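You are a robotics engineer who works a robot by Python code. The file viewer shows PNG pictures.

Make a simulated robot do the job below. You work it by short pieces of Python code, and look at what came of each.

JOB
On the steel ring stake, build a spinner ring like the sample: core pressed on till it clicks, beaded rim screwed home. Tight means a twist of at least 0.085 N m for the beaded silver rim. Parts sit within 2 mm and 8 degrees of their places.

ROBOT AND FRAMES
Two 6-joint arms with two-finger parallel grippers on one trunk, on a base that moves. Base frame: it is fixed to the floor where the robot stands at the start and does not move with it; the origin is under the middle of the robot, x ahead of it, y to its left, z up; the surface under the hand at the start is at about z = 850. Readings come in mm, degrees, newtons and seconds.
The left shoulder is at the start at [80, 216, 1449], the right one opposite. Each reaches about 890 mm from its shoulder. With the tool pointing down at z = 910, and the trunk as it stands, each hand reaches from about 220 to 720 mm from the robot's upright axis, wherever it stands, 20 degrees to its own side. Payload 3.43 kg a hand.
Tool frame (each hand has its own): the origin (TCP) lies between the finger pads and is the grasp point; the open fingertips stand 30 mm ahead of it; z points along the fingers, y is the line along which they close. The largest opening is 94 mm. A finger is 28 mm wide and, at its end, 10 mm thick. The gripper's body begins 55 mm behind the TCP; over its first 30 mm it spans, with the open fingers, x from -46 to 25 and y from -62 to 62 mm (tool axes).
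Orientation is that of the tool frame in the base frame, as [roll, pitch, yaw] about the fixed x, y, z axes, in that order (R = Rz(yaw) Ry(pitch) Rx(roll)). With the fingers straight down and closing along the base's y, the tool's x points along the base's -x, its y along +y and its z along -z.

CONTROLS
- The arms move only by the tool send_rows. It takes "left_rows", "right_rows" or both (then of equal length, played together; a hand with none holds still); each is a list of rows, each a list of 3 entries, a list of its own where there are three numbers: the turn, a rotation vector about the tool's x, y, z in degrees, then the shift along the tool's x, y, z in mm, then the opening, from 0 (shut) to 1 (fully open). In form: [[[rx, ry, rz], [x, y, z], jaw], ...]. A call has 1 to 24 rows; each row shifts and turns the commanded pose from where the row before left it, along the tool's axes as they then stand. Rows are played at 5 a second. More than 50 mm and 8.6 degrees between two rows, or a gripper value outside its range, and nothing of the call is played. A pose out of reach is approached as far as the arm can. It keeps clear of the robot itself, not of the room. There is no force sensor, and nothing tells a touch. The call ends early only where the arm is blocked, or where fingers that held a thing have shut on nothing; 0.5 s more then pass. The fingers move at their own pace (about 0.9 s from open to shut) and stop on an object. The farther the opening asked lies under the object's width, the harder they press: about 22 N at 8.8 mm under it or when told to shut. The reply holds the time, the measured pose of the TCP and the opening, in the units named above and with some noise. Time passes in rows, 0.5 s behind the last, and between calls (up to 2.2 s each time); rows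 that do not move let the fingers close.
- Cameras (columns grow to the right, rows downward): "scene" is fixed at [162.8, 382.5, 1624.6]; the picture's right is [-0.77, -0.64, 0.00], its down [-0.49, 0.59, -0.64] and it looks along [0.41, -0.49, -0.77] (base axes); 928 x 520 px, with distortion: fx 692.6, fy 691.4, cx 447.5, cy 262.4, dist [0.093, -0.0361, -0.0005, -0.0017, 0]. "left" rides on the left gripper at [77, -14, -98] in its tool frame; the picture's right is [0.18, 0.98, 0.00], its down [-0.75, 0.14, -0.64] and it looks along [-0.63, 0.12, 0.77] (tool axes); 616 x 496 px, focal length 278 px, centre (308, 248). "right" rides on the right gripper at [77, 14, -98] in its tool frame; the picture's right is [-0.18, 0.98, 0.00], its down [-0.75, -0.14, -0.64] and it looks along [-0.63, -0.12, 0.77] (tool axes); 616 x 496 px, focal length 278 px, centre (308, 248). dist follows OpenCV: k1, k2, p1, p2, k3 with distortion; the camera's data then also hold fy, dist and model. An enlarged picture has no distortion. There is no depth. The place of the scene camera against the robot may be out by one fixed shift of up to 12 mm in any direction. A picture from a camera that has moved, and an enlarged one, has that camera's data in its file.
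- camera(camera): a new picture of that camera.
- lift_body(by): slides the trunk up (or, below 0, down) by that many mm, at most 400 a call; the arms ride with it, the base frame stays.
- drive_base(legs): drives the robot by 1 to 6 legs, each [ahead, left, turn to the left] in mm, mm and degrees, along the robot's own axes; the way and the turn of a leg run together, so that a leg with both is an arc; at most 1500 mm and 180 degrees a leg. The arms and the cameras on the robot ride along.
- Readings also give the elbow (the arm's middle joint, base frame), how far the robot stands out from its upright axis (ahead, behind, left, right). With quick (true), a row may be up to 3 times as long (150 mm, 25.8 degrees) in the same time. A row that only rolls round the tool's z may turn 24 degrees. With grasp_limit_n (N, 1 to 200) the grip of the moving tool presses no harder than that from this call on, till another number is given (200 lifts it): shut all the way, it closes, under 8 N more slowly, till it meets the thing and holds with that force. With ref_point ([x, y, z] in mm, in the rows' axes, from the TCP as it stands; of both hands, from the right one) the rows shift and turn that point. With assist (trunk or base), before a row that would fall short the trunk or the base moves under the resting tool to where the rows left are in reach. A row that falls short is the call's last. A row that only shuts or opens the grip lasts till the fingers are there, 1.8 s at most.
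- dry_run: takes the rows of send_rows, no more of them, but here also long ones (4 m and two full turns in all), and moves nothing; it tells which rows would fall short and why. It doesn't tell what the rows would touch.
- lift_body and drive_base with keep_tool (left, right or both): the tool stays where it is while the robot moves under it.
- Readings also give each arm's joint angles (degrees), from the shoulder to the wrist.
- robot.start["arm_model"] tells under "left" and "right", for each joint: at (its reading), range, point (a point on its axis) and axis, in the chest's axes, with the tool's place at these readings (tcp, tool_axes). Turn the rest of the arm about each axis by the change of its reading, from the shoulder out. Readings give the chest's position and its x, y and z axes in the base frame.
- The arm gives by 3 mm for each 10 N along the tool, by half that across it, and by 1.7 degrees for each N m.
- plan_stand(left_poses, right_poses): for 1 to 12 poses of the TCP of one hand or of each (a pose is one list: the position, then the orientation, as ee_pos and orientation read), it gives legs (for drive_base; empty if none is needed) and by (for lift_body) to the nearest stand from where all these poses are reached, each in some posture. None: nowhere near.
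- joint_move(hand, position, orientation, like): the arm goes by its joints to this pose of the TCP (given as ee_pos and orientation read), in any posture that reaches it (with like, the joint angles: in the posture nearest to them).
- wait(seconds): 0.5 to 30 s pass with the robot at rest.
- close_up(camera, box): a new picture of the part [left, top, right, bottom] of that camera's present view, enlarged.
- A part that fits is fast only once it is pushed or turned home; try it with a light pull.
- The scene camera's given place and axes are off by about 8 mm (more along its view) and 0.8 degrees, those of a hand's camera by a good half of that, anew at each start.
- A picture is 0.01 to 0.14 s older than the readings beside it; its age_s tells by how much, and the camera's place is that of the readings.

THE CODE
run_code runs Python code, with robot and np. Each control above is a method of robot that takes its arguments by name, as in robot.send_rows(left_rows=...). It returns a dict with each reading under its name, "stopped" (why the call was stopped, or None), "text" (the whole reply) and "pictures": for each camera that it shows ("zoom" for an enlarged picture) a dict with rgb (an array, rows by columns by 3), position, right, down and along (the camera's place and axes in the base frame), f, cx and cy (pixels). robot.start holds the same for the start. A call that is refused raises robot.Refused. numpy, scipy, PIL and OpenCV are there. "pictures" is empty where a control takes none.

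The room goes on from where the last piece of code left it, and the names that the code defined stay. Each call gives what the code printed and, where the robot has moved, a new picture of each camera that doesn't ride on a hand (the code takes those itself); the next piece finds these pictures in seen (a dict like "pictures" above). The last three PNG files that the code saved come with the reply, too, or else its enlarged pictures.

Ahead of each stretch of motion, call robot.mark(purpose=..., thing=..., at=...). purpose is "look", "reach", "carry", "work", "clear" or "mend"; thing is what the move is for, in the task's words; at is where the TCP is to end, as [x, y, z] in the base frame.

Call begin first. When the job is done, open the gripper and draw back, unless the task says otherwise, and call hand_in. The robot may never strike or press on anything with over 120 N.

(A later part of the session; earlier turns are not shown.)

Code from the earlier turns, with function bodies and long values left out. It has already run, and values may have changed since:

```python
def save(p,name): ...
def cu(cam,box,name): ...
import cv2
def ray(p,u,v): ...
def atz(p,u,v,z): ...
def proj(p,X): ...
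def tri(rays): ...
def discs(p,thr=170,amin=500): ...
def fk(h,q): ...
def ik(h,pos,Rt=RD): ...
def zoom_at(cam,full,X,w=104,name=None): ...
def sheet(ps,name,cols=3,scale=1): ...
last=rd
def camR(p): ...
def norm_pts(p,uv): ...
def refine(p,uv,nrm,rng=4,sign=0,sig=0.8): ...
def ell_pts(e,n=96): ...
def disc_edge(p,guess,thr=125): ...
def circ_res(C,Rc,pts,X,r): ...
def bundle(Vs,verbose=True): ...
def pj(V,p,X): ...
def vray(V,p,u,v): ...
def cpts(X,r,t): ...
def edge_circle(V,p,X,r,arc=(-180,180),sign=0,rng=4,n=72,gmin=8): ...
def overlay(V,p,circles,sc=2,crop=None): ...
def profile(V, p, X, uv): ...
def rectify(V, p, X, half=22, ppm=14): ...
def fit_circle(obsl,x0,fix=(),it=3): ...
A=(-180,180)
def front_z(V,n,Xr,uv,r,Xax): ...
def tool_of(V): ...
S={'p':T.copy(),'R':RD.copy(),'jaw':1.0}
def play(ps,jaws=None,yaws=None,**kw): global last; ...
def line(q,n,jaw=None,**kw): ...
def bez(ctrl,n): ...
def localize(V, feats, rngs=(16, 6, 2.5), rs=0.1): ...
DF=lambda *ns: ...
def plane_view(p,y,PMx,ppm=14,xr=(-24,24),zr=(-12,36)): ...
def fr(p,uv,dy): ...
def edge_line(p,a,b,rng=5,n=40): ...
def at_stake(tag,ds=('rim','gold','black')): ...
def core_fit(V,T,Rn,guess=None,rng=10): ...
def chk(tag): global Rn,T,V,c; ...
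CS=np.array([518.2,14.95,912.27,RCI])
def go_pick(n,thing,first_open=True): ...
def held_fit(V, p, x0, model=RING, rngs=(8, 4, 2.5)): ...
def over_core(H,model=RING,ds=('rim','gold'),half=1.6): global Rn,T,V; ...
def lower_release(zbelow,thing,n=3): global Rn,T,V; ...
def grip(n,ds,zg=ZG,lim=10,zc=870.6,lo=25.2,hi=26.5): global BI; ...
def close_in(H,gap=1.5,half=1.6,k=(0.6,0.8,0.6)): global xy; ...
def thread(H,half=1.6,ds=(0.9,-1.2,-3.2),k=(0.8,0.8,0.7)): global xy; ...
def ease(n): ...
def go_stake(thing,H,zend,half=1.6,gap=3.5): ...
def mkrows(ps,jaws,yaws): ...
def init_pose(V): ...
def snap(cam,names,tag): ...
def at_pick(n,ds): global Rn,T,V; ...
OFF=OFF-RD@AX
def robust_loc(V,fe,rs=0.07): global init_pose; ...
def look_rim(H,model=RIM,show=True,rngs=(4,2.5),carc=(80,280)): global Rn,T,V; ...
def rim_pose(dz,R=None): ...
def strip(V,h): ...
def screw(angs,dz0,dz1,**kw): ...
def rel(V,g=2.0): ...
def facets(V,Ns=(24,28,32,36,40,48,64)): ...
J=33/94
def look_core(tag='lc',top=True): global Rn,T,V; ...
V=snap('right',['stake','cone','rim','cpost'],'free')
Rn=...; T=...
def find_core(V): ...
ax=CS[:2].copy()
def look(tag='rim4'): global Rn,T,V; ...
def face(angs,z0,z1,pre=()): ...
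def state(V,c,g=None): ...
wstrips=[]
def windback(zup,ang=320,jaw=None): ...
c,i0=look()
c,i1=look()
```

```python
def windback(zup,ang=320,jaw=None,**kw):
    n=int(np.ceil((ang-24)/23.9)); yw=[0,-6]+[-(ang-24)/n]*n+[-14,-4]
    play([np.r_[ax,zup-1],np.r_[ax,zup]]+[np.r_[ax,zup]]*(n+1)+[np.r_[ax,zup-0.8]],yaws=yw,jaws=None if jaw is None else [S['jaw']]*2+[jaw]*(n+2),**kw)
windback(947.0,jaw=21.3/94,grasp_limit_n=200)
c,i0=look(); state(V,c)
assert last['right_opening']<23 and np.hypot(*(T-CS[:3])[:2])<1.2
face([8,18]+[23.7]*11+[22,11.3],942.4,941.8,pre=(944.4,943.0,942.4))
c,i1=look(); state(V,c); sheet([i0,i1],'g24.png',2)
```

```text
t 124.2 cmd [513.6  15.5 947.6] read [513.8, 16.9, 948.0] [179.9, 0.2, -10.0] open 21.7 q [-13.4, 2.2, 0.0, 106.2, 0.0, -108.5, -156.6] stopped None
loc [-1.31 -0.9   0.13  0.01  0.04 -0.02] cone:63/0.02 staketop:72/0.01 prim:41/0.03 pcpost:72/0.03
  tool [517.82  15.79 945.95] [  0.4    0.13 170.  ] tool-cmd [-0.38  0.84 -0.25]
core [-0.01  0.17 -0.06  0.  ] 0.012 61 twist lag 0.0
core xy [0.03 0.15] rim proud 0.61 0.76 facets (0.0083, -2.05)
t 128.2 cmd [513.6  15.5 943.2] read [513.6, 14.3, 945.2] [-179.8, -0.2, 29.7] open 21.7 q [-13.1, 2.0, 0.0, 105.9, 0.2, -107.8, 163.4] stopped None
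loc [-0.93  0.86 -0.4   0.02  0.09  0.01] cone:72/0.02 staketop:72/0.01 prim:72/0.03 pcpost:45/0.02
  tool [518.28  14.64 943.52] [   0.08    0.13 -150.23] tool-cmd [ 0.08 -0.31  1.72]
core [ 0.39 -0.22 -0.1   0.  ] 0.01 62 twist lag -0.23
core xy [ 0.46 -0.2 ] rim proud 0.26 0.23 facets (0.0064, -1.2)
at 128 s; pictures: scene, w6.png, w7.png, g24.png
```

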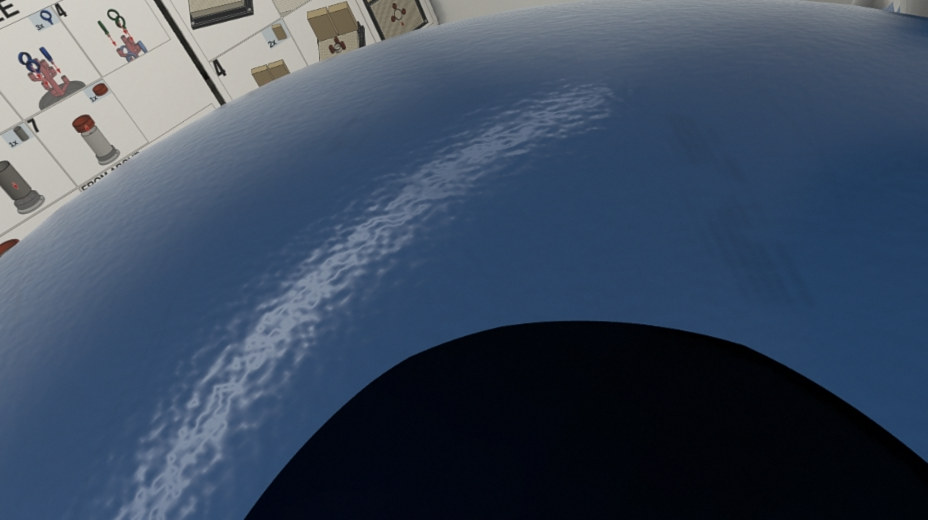

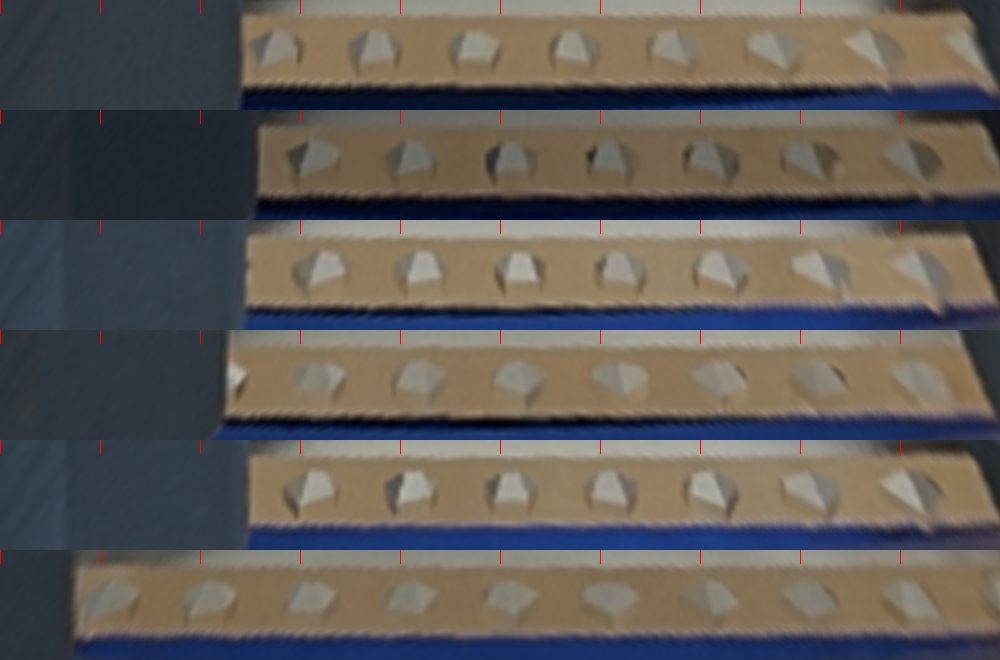

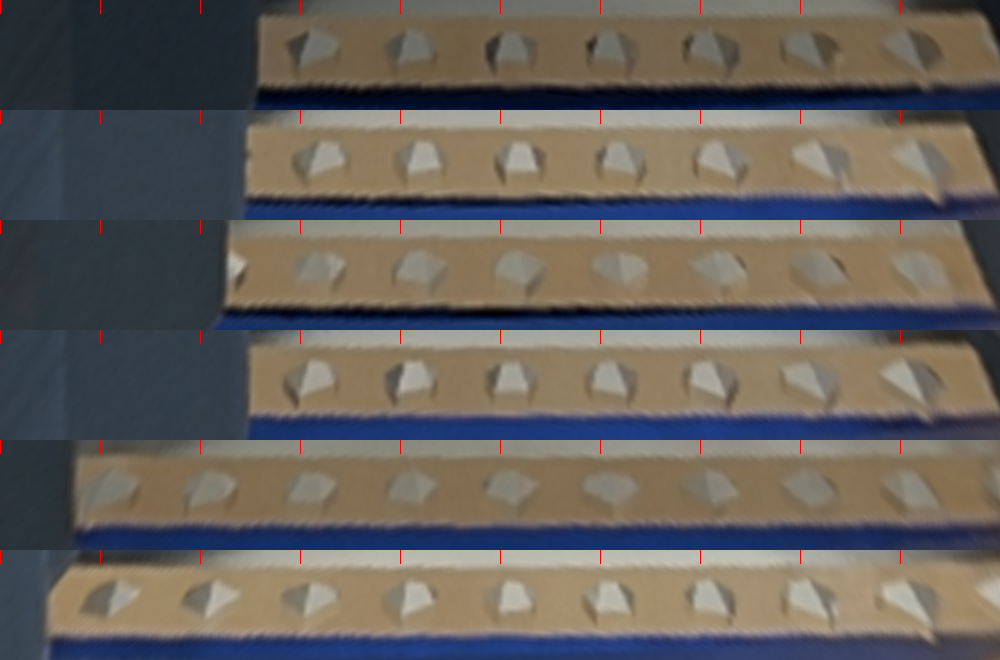

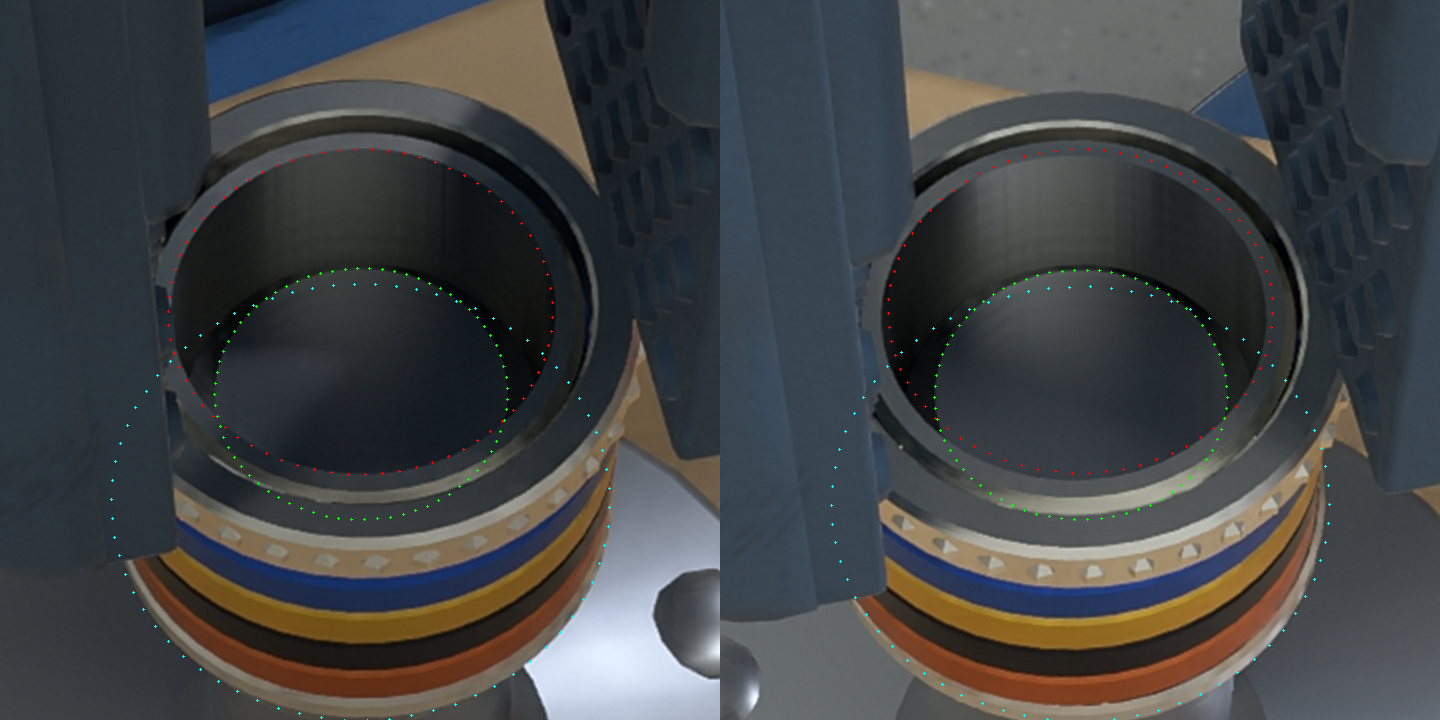

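```python
robot.mark(purpose='mend',thing='core',at=(np.r_[ax,940.4]+OFF).tolist())
play([np.r_[ax,z] for z in [945,946.2]+[946.2]*7+[944,941.3,940.4,940.4]],yaws=[0,-6]+[-22]*6+[-15]+[-7,-3,0,0],jaws=[S['jaw']]*2+[J]*11)
c,i0=look(); state(V,c); sheet([i0],'g25.png',1)
```

```text
t 131.0 cmd [513.6  15.5 941.8] read [513.6, 13.1, 942.4] [-180.0, 0.1, -166.9] open 32.7 q [-13.1, 1.7, 0.0, 105.9, 0.0, -107.5, 0.1] stopped None
loc [-0.82 -0.06 -0.36  0.02  0.01  0.14] cone:51/0.02 staketop:72/0.02 green:57/0.03
  tool [517.2   13.69 941.72] [ 0.07 -0.14 13.  ] tool-cmd [-1.   -1.26  1.32]
core [ 0.3  -0.23 -0.2   0.  ] 0.01 72 twist lag 0.0
core xy [ 0.16 -0.24] rim proud 0.29 0.32 facets (0.0067, -1.99)
at 131 s; pictures: scene, w8.png, g25.png
```

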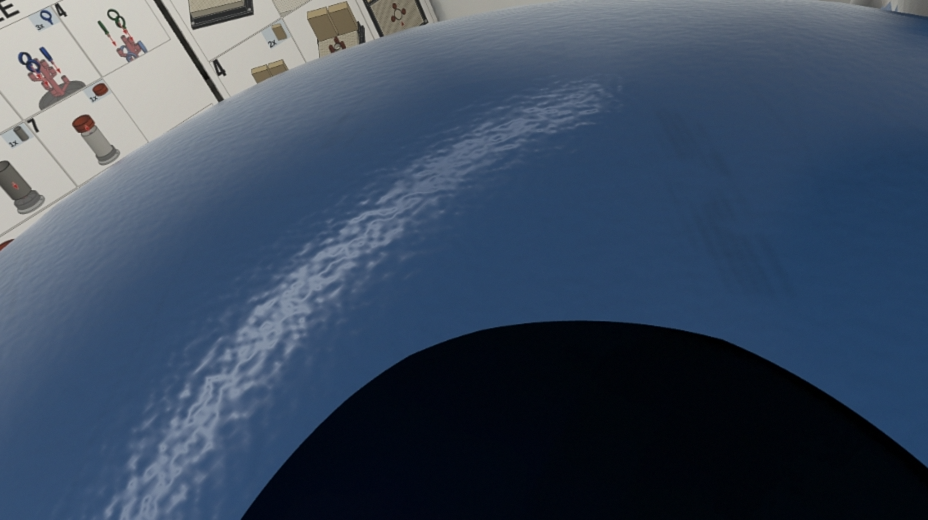

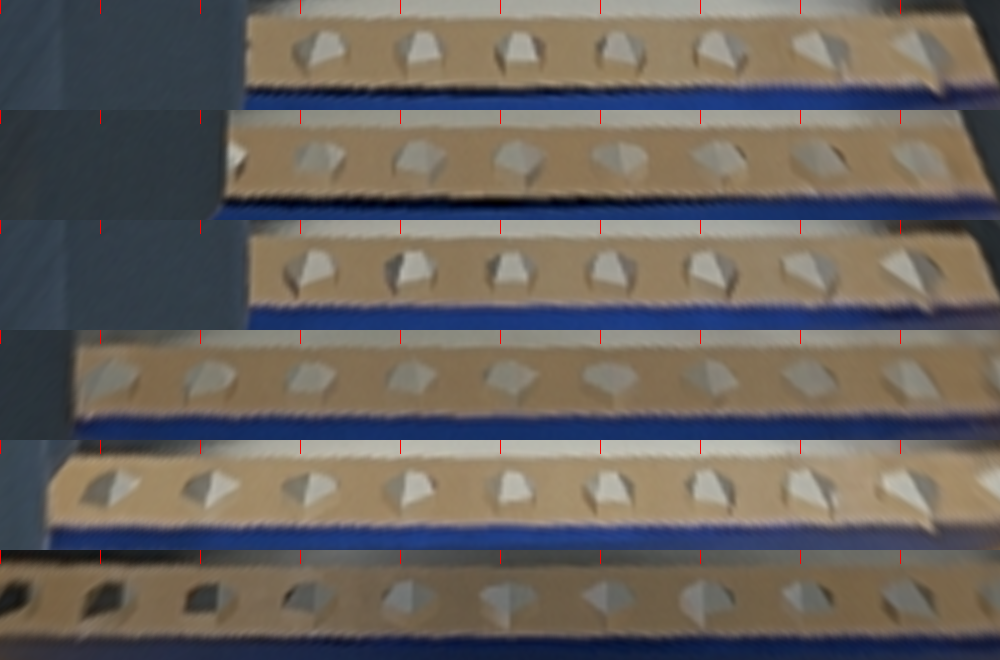

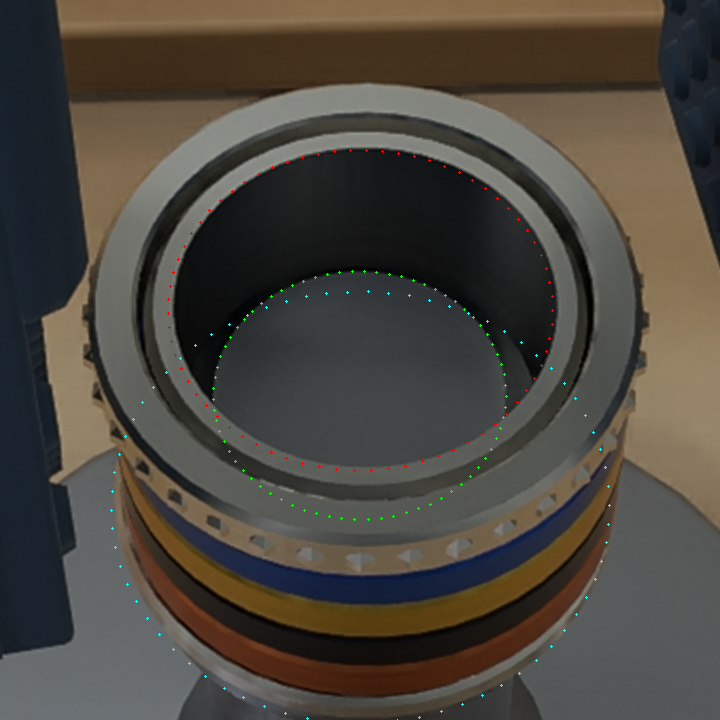

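```python
S['p']=S['p']+[-0.6,-0.85,1.2]
play([np.r_[ax,940.4]]*3)
c,i0=look()
d=Rn.T@(c[:3]-T); print('core top in tool',np.round(d,2))
if abs(d[1])<0.75 and 26.5<d[2]<29:
    play([S['p']],jaws=[0],grasp_limit_n=6)
    c,i0=look(); GT=Rn.T@(c[:3]-T); print('core top in tool',np.round(GT,2))
sheet([i0],'g26.png',1)
```

```text
t 131.7 cmd [513.6  15.5 941.8] read [513.6, 15.3, 940.8] [-180.0, 0.0, -166.9] open 32.7 q [-13.2, 1.9, 0.0, 105.4, 0.0, -107.2, 0.2] stopped None
loc [-1.47 -0.09  0.31 -0.02 -0.01  0.02] cone:52/0.01 staketop:72/0.02 green:53/0.03
  tool [518.4   14.6  940.15] [ 0.07 -0.11 12.96] tool-cmd [ 0.2  -0.35 -0.25]
core [ 0.27 -0.25 -0.16  0.  ] 0.011 72 twist lag -0.04
core top in tool [-0.04  0.05 28.04]
t 132.6 cmd [513.6  15.5 941.8] read [514.1, 15.4, 940.9] [-180.0, 0.0, -166.9] open 26.4 q [-13.2, 2.0, 0.0, 105.3, 0.0, -107.2, 0.2] stopped None
loc [-1.44 -0.1   0.31 -0.02 -0.    0.03] cone:59/0.02 staketop:72/0.02 green:55/0.02
  tool [518.86  14.69 940.2 ] [ 0.07 -0.07 12.97] tool-cmd [ 0.66 -0.26 -0.2 ]
core [ 0.26 -0.3  -0.11  0.  ] 0.015 72 twist lag -0.03
core top in tool [ 0.44  0.02 28.04]
at 133 s; pictures: scene, g26.png
```

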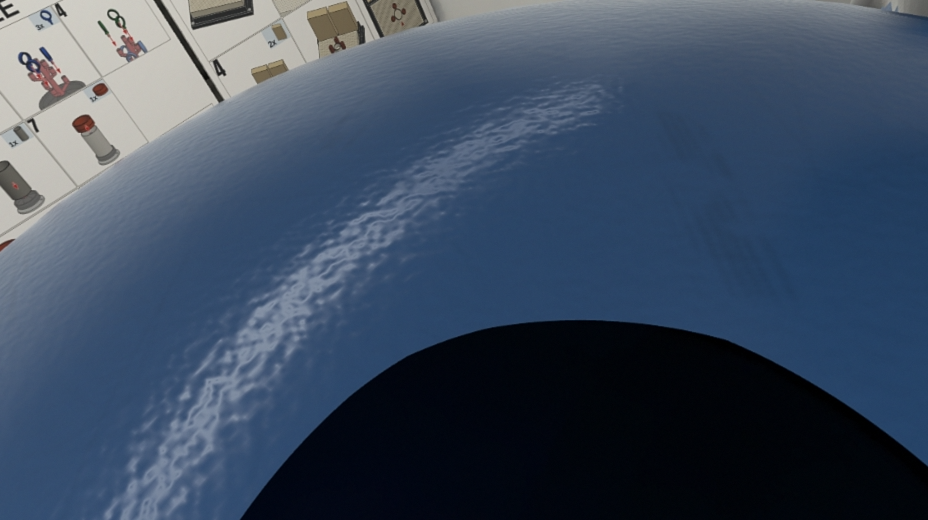

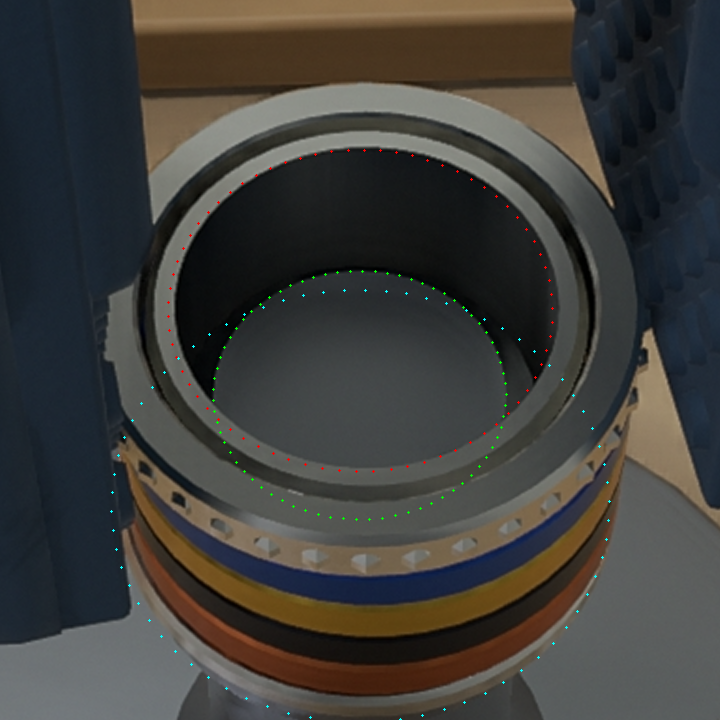

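```python
S['p']=T.copy(); seat=T-[0.2,-0.3,0]
play([seat+[0,0,d] for d in (1,3,4.8,5.2,4.6,3.6,2.8,2.4,2.4,2.4)])
c,i1=look_core(); sheet([i1],'g27.png',1)
```

```text
t 134.7 cmd [514.1  15.6 944. ] read [514.2, 15.1, 943.5] [-180.0, 0.0, -166.9] open 26.4 q [-13.4, 2.0, 0.0, 105.7, 0.0, -107.5, 0.4] stopped None
loc [-0.81  0.77 -0.78  0.09  0.02  0.08] cone:61/0.02 staketop:72/0.02 green:65/0.02
  tool [518.31  15.71 942.02] [-0.02 -0.08 12.96] tool-cmd [-0.35  0.72 -0.58]
core top [-0.3   0.68  1.73] 0.017 72 by grip [-0.28  0.67  1.71]
flange [-0.19  0.65] 0.015 49
at 135 s; pictures: scene, g27.png
```

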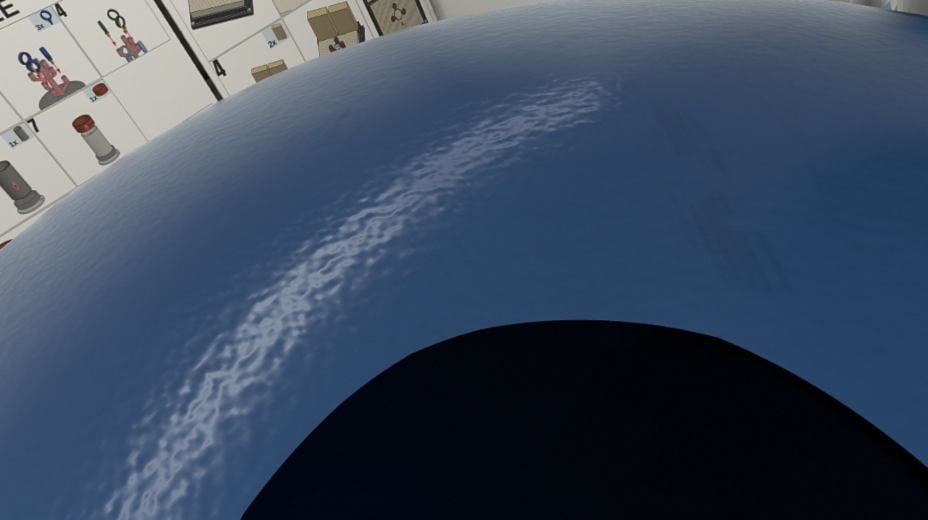

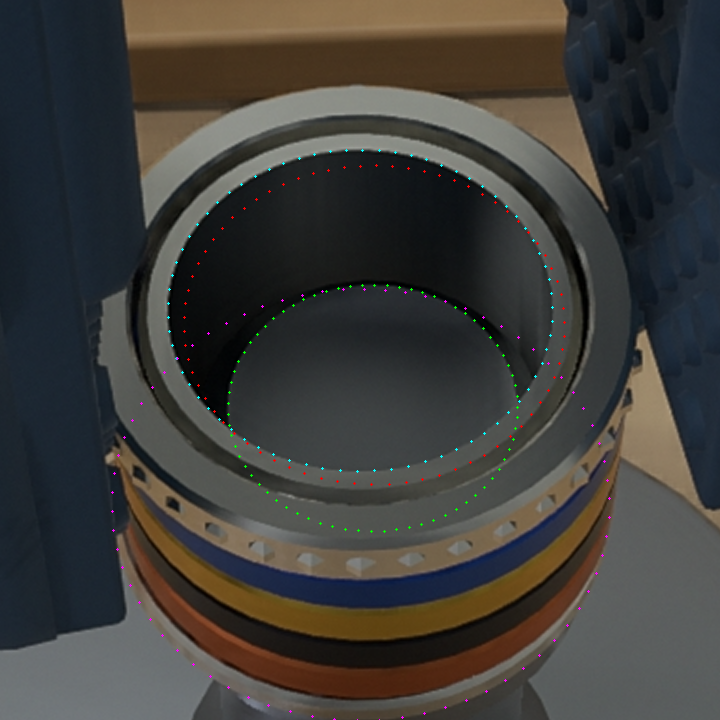

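```python
q=S['p']+[0.16,-0.55,0]
play([q]*4)
c,i1=look_core(); sheet([i1],'g28.png',1)
```

```text
t 135.6 cmd [514.2  15.  944. ] read [514.1, 15.1, 943.5] [-180.0, 0.0, -166.9] open 26.4 q [-13.4, 2.0, 0.0, 105.7, 0.0, -107.5, 0.4] stopped None
loc [-0.82  0.78 -0.85  0.09  0.02  0.08] cone:61/0.02 staketop:72/0.02 green:65/0.03
  tool [518.3   15.71 942.05] [-0.02 -0.07 12.96] tool-cmd [-0.51  1.27 -0.56]
core top [-0.31  0.69  1.76] 0.017 72 by grip [-0.29  0.68  1.73]
flange [-0.2   0.66] 0.013 50
at 136 s; pictures: scene, g28.png
```

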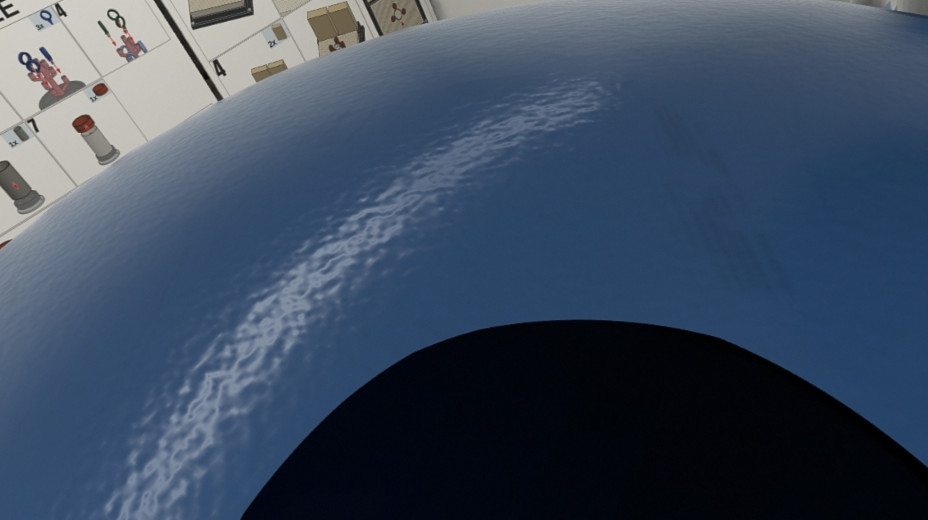

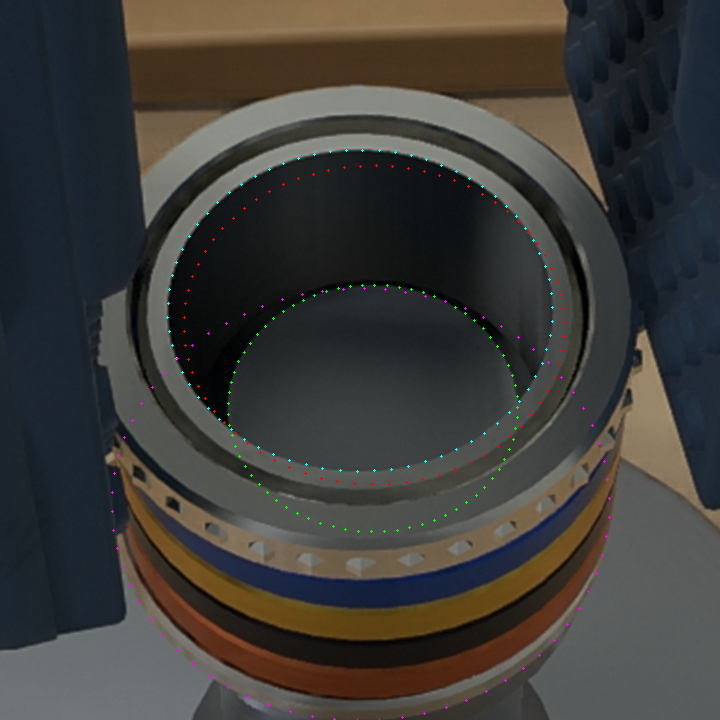

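```python
robot.mark(purpose='work',thing='core',at=(seat+OFF).tolist())
sq=np.r_[q[:2],seat[2]]
play([sq+[0,0,d] for d in (1.9,1.4,1.0,0.8,0.8)])
c,i1=look_core(); sheet([i1],'g29.png',1)
```

```text
t 136.7 cmd [514.2  15.  942.4] read [514.3, 15.5, 943.0] [-180.0, 0.1, -166.9] open 26.4 q [-13.3, 1.8, 0.0, 105.7, 0.0, -107.3, 0.3] stopped None
loc [ 0.81 -0.33 -0.11 -0.04  0.05  0.05] cone:60/0.02 staketop:72/0.02 green:58/0.03
  tool [517.91  15.14 941.26] [ 0.06 -0.13 12.96] tool-cmd [-0.91  0.7   0.25]
core top [-0.75  0.17  1.07] 0.016 72 by grip [-0.67  0.15  0.94]
flange [-0.6   0.17] 0.014 55
at 137 s; pictures: scene, g29.png
```

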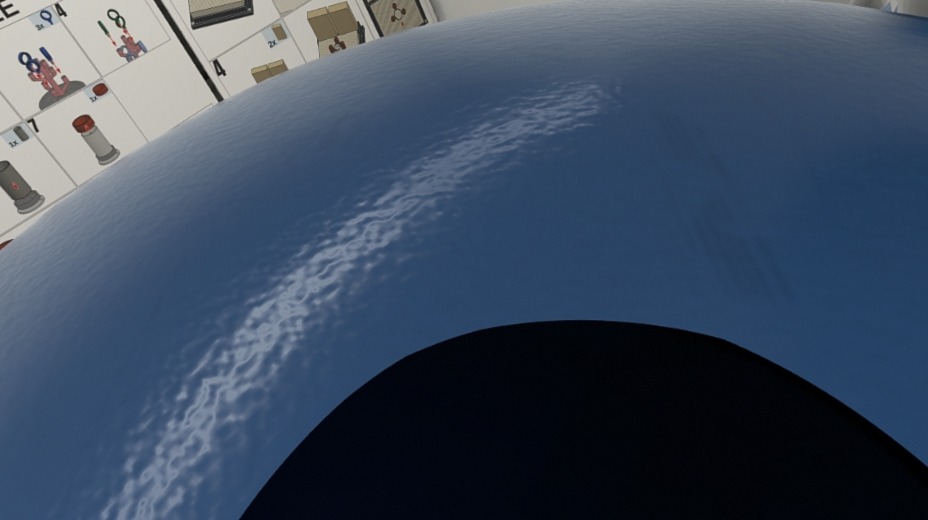

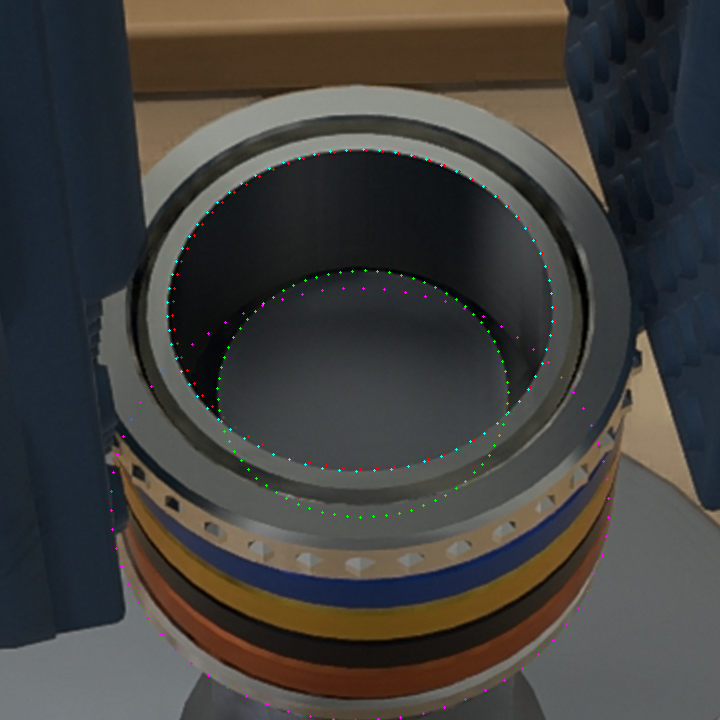

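```python
sq=sq+[0.2,0.04,0]
play([sq+[0,0,d] for d in (0.4,0,-0.4,-0.4,-0.4)])
c,i1=look_core(); sheet([i1],'g30.png',1)
```

```text
t 137.8 cmd [514.4  15.1 941.2] read [513.2, 15.3, 941.7] [-180.0, 0.0, -166.9] open 26.4 q [-13.3, 1.9, 0.0, 105.4, 0.0, -107.2, 0.3] stopped None
loc [-1.34  0.89 -0.39  0.01 -0.04  0.03] cone:59/0.01 staketop:72/0.01 green:53/0.03
  tool [518.08  15.11 940.21] [ 0.04 -0.08 12.96] tool-cmd [-0.94  0.63  0.41]
core top [-0.59  0.12  0.  ] 0.015 72 by grip [-0.52  0.11 -0.1 ]
flange [-0.45  0.13] 0.012 53
at 138 s; pictures: scene, g30.png
```

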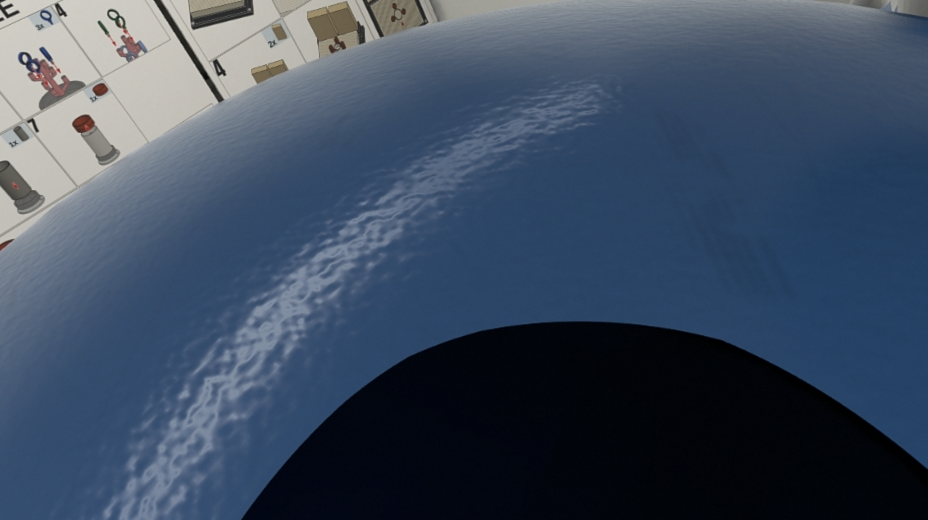

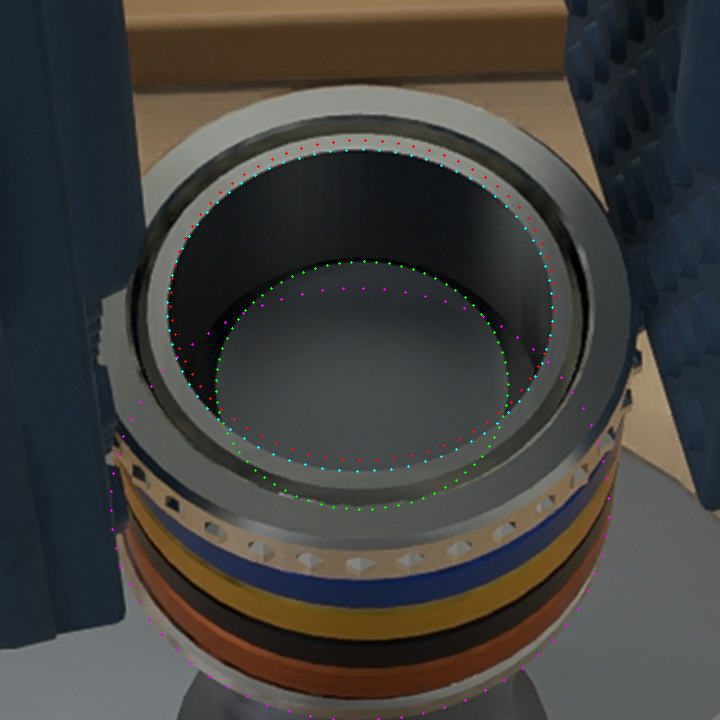

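```python
sq=sq+[0.4,0.0,0]
play([sq+[0,0,d] for d in (-0.4,-0.4,-0.8,-1.2,-1.5,-1.5,-1.5)])
c,i1=look_core(); sheet([i1],'g31.png',1)
```

```text
t 139.3 cmd [514.8  15.1 940.1] read [513.3, 15.3, 941.6] [-180.0, 0.0, -166.9] open 26.4 q [-13.3, 1.9, 0.0, 105.4, 0.0, -107.2, 0.3] stopped None
loc [-1.32  0.9  -0.47  0.02 -0.04  0.03] cone:58/0.02 staketop:72/0.01 green:53/0.03
  tool [518.12  15.12 940.16] [ 0.04 -0.09 12.96] tool-cmd [-1.3   0.64  1.45]
core top [-0.51  0.13 -0.09] 0.015 72 by grip [-0.47  0.12 -0.16]
flange [-0.4   0.14] 0.012 52
at 139 s; pictures: scene, g31.png
```

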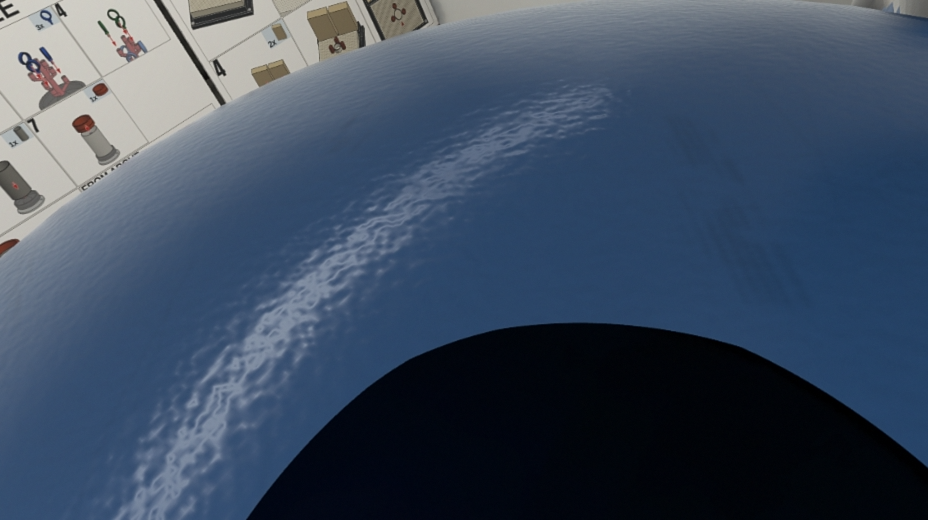

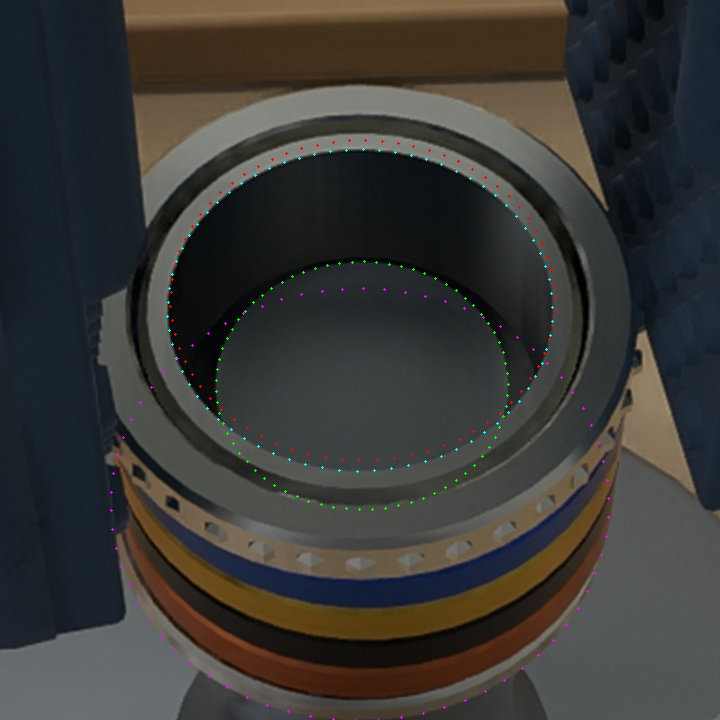

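```python
S['p']=S['p']+[-0.6,0.55,-0.4]
robot.mark(purpose='mend',thing='core',at=(np.r_[ax,924]+OFF).tolist())
play([S['p']]+[np.r_[ax,z] for z in (936,930,925.5,924,924)],jaws=[J]*6)
c,i0=look(); print('core top in tool',np.round(Rn.T@(c[:3]-T),2)); sheet([i0],'g32.png',1)
```

```text
t 141.2 cmd [513.6  15.5 925.4] read [513.7, 14.1, 926.8] [-180.0, 0.0, -166.9] open 33.3 q [-13.2, 1.5, 0.0, 103.1, 0.0, -104.5, 0.3] stopped None
loc [-0.88  0.22  0.1   0.04 -0.    0.  ] cone:50/0.02 staketop:72/0.02
  tool [517.95  14.69 924.83] [ 0.   -0.02 12.9 ] tool-cmd [-0.25 -0.26  0.83]
core [-0.42  0.15 -0.11  0.  ] 0.014 72 twist lag -0.1
core top in tool [ 0.08  0.44 12.67]
at 141 s; pictures: scene, g32.png
```

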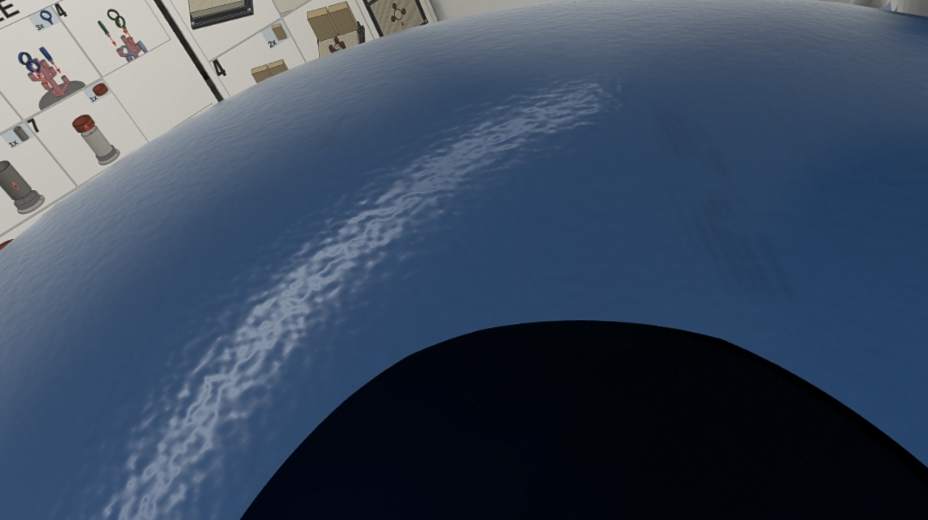

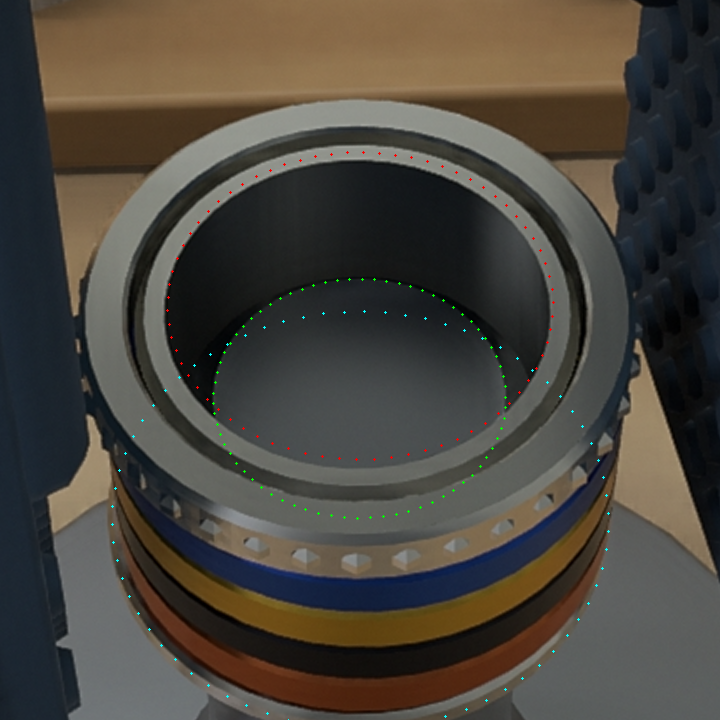

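```python
play([S['p']],jaws=[0],grasp_limit_n=22)
c,i0=look(); GT=Rn.T@(c[:3]-T); print('core top in tool',np.round(GT,2))
seat=CS[:3]-S['R']@GT; print(seat)
play([seat+[0,0,d] for d in (3,12,22,28,29,26,20,15,11,8,6,5,4.5,4.5)])
c,i1=look_core(); sheet([i1],'g33.png',1)
```

```text
t 141.9 cmd [513.6  15.5 925.4] read [514.2, 14.3, 926.5] [-180.0, 0.0, -166.9] open 26.2 q [-13.2, 1.5, 0.0, 103.0, 0.0, -104.4, 0.3] stopped None
loc [-0.83  0.28  0.13  0.05  0.    0.  ] cone:53/0.02 staketop:72/0.02
  tool [518.49  14.99 924.55] [ 0.04 -0.02 12.88] tool-cmd [0.29 0.04 0.55]
core [-0.03  0.05 -0.02  0.  ] 0.013 72 twist lag -0.12
core top in tool [ 0.31  0.08 12.3 ]
[518.51764107  14.94569952 924.5674303 ]
t 145.0 cmd [513.9  15.5 930.5] read [514.2, 14.1, 929.3] [-180.0, 0.0, -166.9] open 26.1 q [-13.2, 1.7, 0.0, 103.5, 0.0, -105.1, 0.3] stopped None
loc [-1.65 -0.26 -0.39  0.07  0.   -0.  ] cone:53/0.02 staketop:72/0.02
  tool [518.82  15.01 928.4 ] [-0.    0.01 12.99] tool-cmd [ 0.31  0.07 -0.67]
core top [0.41 0.07 3.69] 0.012 72 by grip [0.31 0.07 3.83]
flange [0.47 0.06] 0.016 66
at 145 s; pictures: scene, g33.png
```

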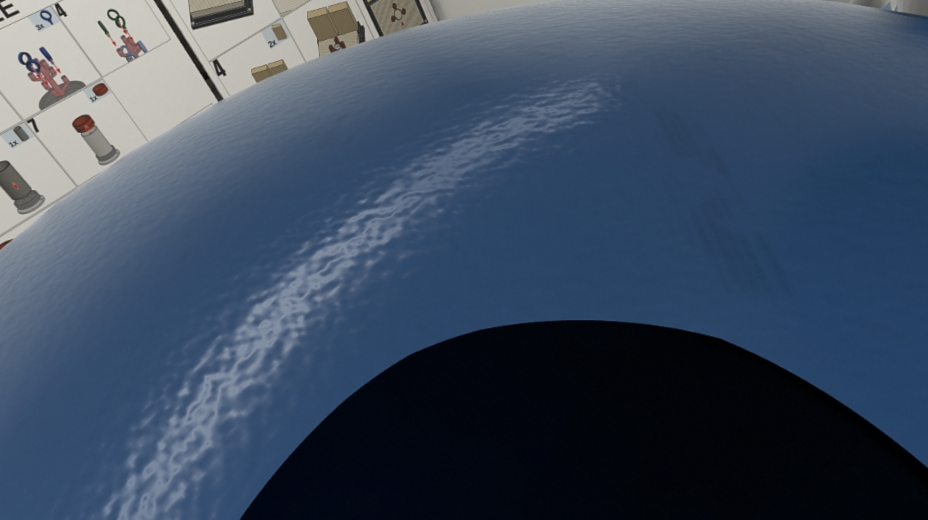

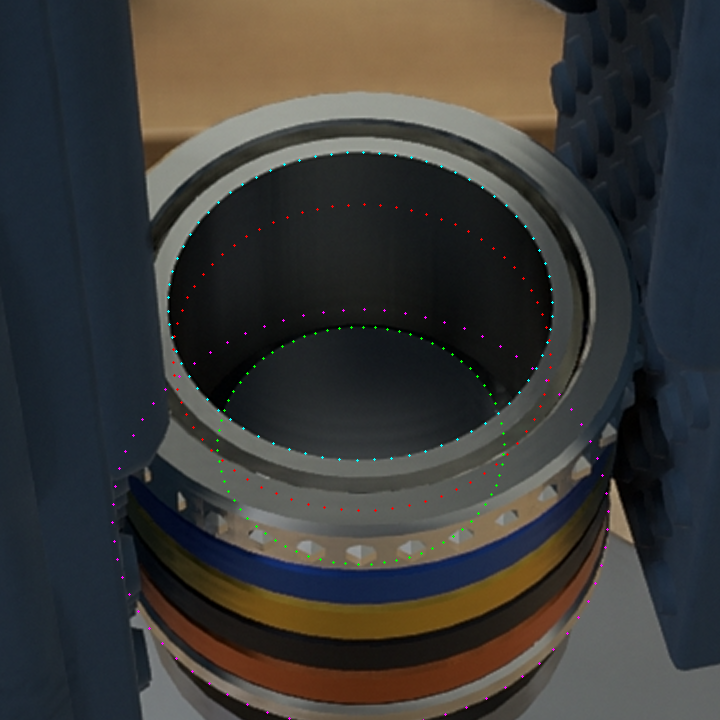

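```python
S['p']=S['p']+[0.15,0.03,-0.3]
robot.mark(purpose='work',thing='core',at=(seat+OFF).tolist())
play([seat+[0,0,d] for d in (2.6,0.7,-1.3,-3.2,-3.2)])
c,i1=look_core(); sheet([i1],'g34.png',1)
```

```text
t 146.1 cmd [513.9  15.5 922.8] read [514.2, 16.5, 926.2] [-180.0, 0.1, -166.9] open 26.1 q [-13.2, 1.5, 0.0, 102.9, 0.0, -104.3, 0.2] stopped None
loc [-0.68  0.99 -0.65  0.01 -0.    0.  ] cone:53/0.02 staketop:72/0.02
  tool [518.44  14.93 924.53] [ 0.08 -0.14 12.76] tool-cmd [-0.08 -0.02  3.16]
core top [-0.06  0.01  0.  ] 0.013 72 by grip [-0.05  0.01 -0.04]
flange [0.07 0.03] 0.014 61
at 146 s; pictures: scene, g34.png
```

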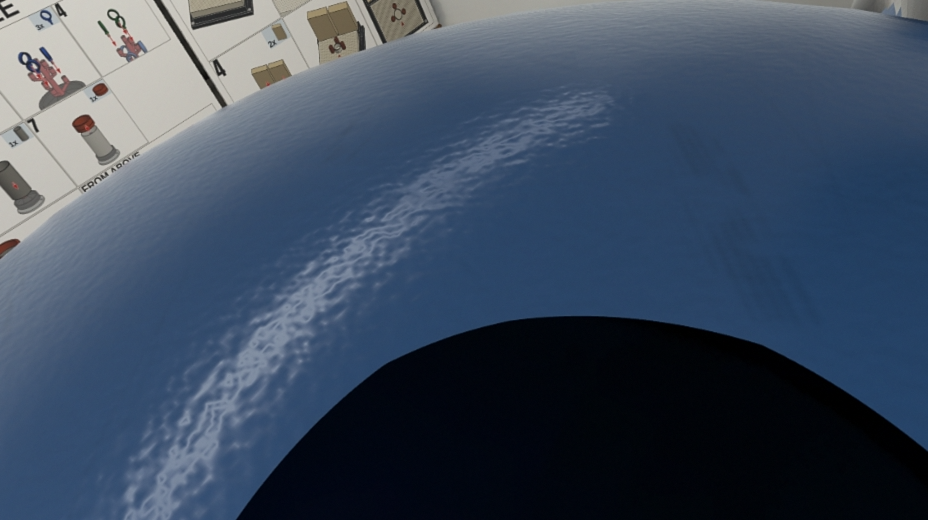

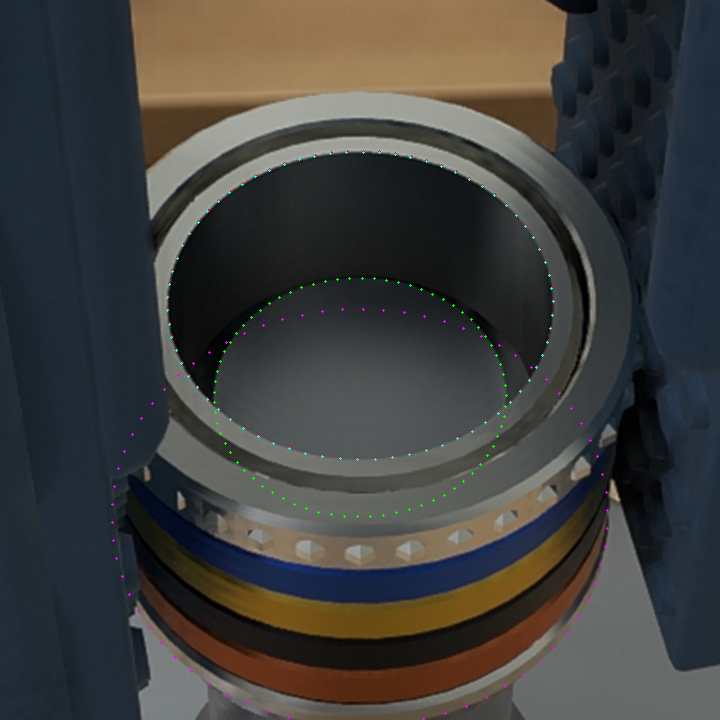

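```python
robot.mark(purpose='clear',thing='core',at=(seat+OFF).tolist())
play([S['p']],jaws=[J])
c,i0=look()
if np.hypot(*(c-CS)[:2])<0.2:
    robot.mark(purpose='reach',thing='beaded silver rim',at=(np.r_[ax,940.4]+OFF).tolist())
    play([np.r_[ax,z] for z in (924,930,935.5,938.7,940,940.2,940.2)])
    c,i1=look(); state(V,c); print('core top in tool',np.round(Rn.T@(CS[:3]-T),2))
sheet([i0,i1],'g35.png',2)
```

```text
t 147.1 cmd [513.9  15.5 922.8] read [513.0, 14.8, 922.4] [-180.0, 0.1, -166.9] open 33.1 q [-13.2, 1.3, 0.0, 102.7, 0.0, -103.8, 0.2] stopped None
loc [-0.63  0.46 -0.41 -0.    0.    0.  ] cone:51/0.01 staketop:72/0.02
  tool [517.65  14.27 921.24] [ 0.07 -0.12 12.91] tool-cmd [-0.87 -0.67 -0.13]
core [ 0.05  0.02 -0.09  0.  ] 0.011 72 twist lag -0.09
t 148.5 cmd [513.6  15.5 941.6] read [513.2, 16.1, 943.8] [-180.0, 0.1, -166.9] open 33.1 q [-13.3, 1.9, 0.0, 105.7, 0.0, -107.3, 0.4] stopped None
loc [-1.76  0.43  0.09 -0.01 -0.07  0.05] cone:54/0.02 staketop:72/0.01 green:60/0.04
  tool [517.99  15.55 941.41] [ 0.08 -0.16 12.96] tool-cmd [-0.21  0.6   1.21]
core [-0.03  0.02 -0.05  0.  ] 0.015 72 twist lag -0.04
core xy [-0.06  0.02] rim proud 0.25 0.34 facets (0.0059, -2.12)
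core top in tool [ 0.01 -0.66 29.14]
at 149 s; pictures: scene, w9.png, g35.png
```

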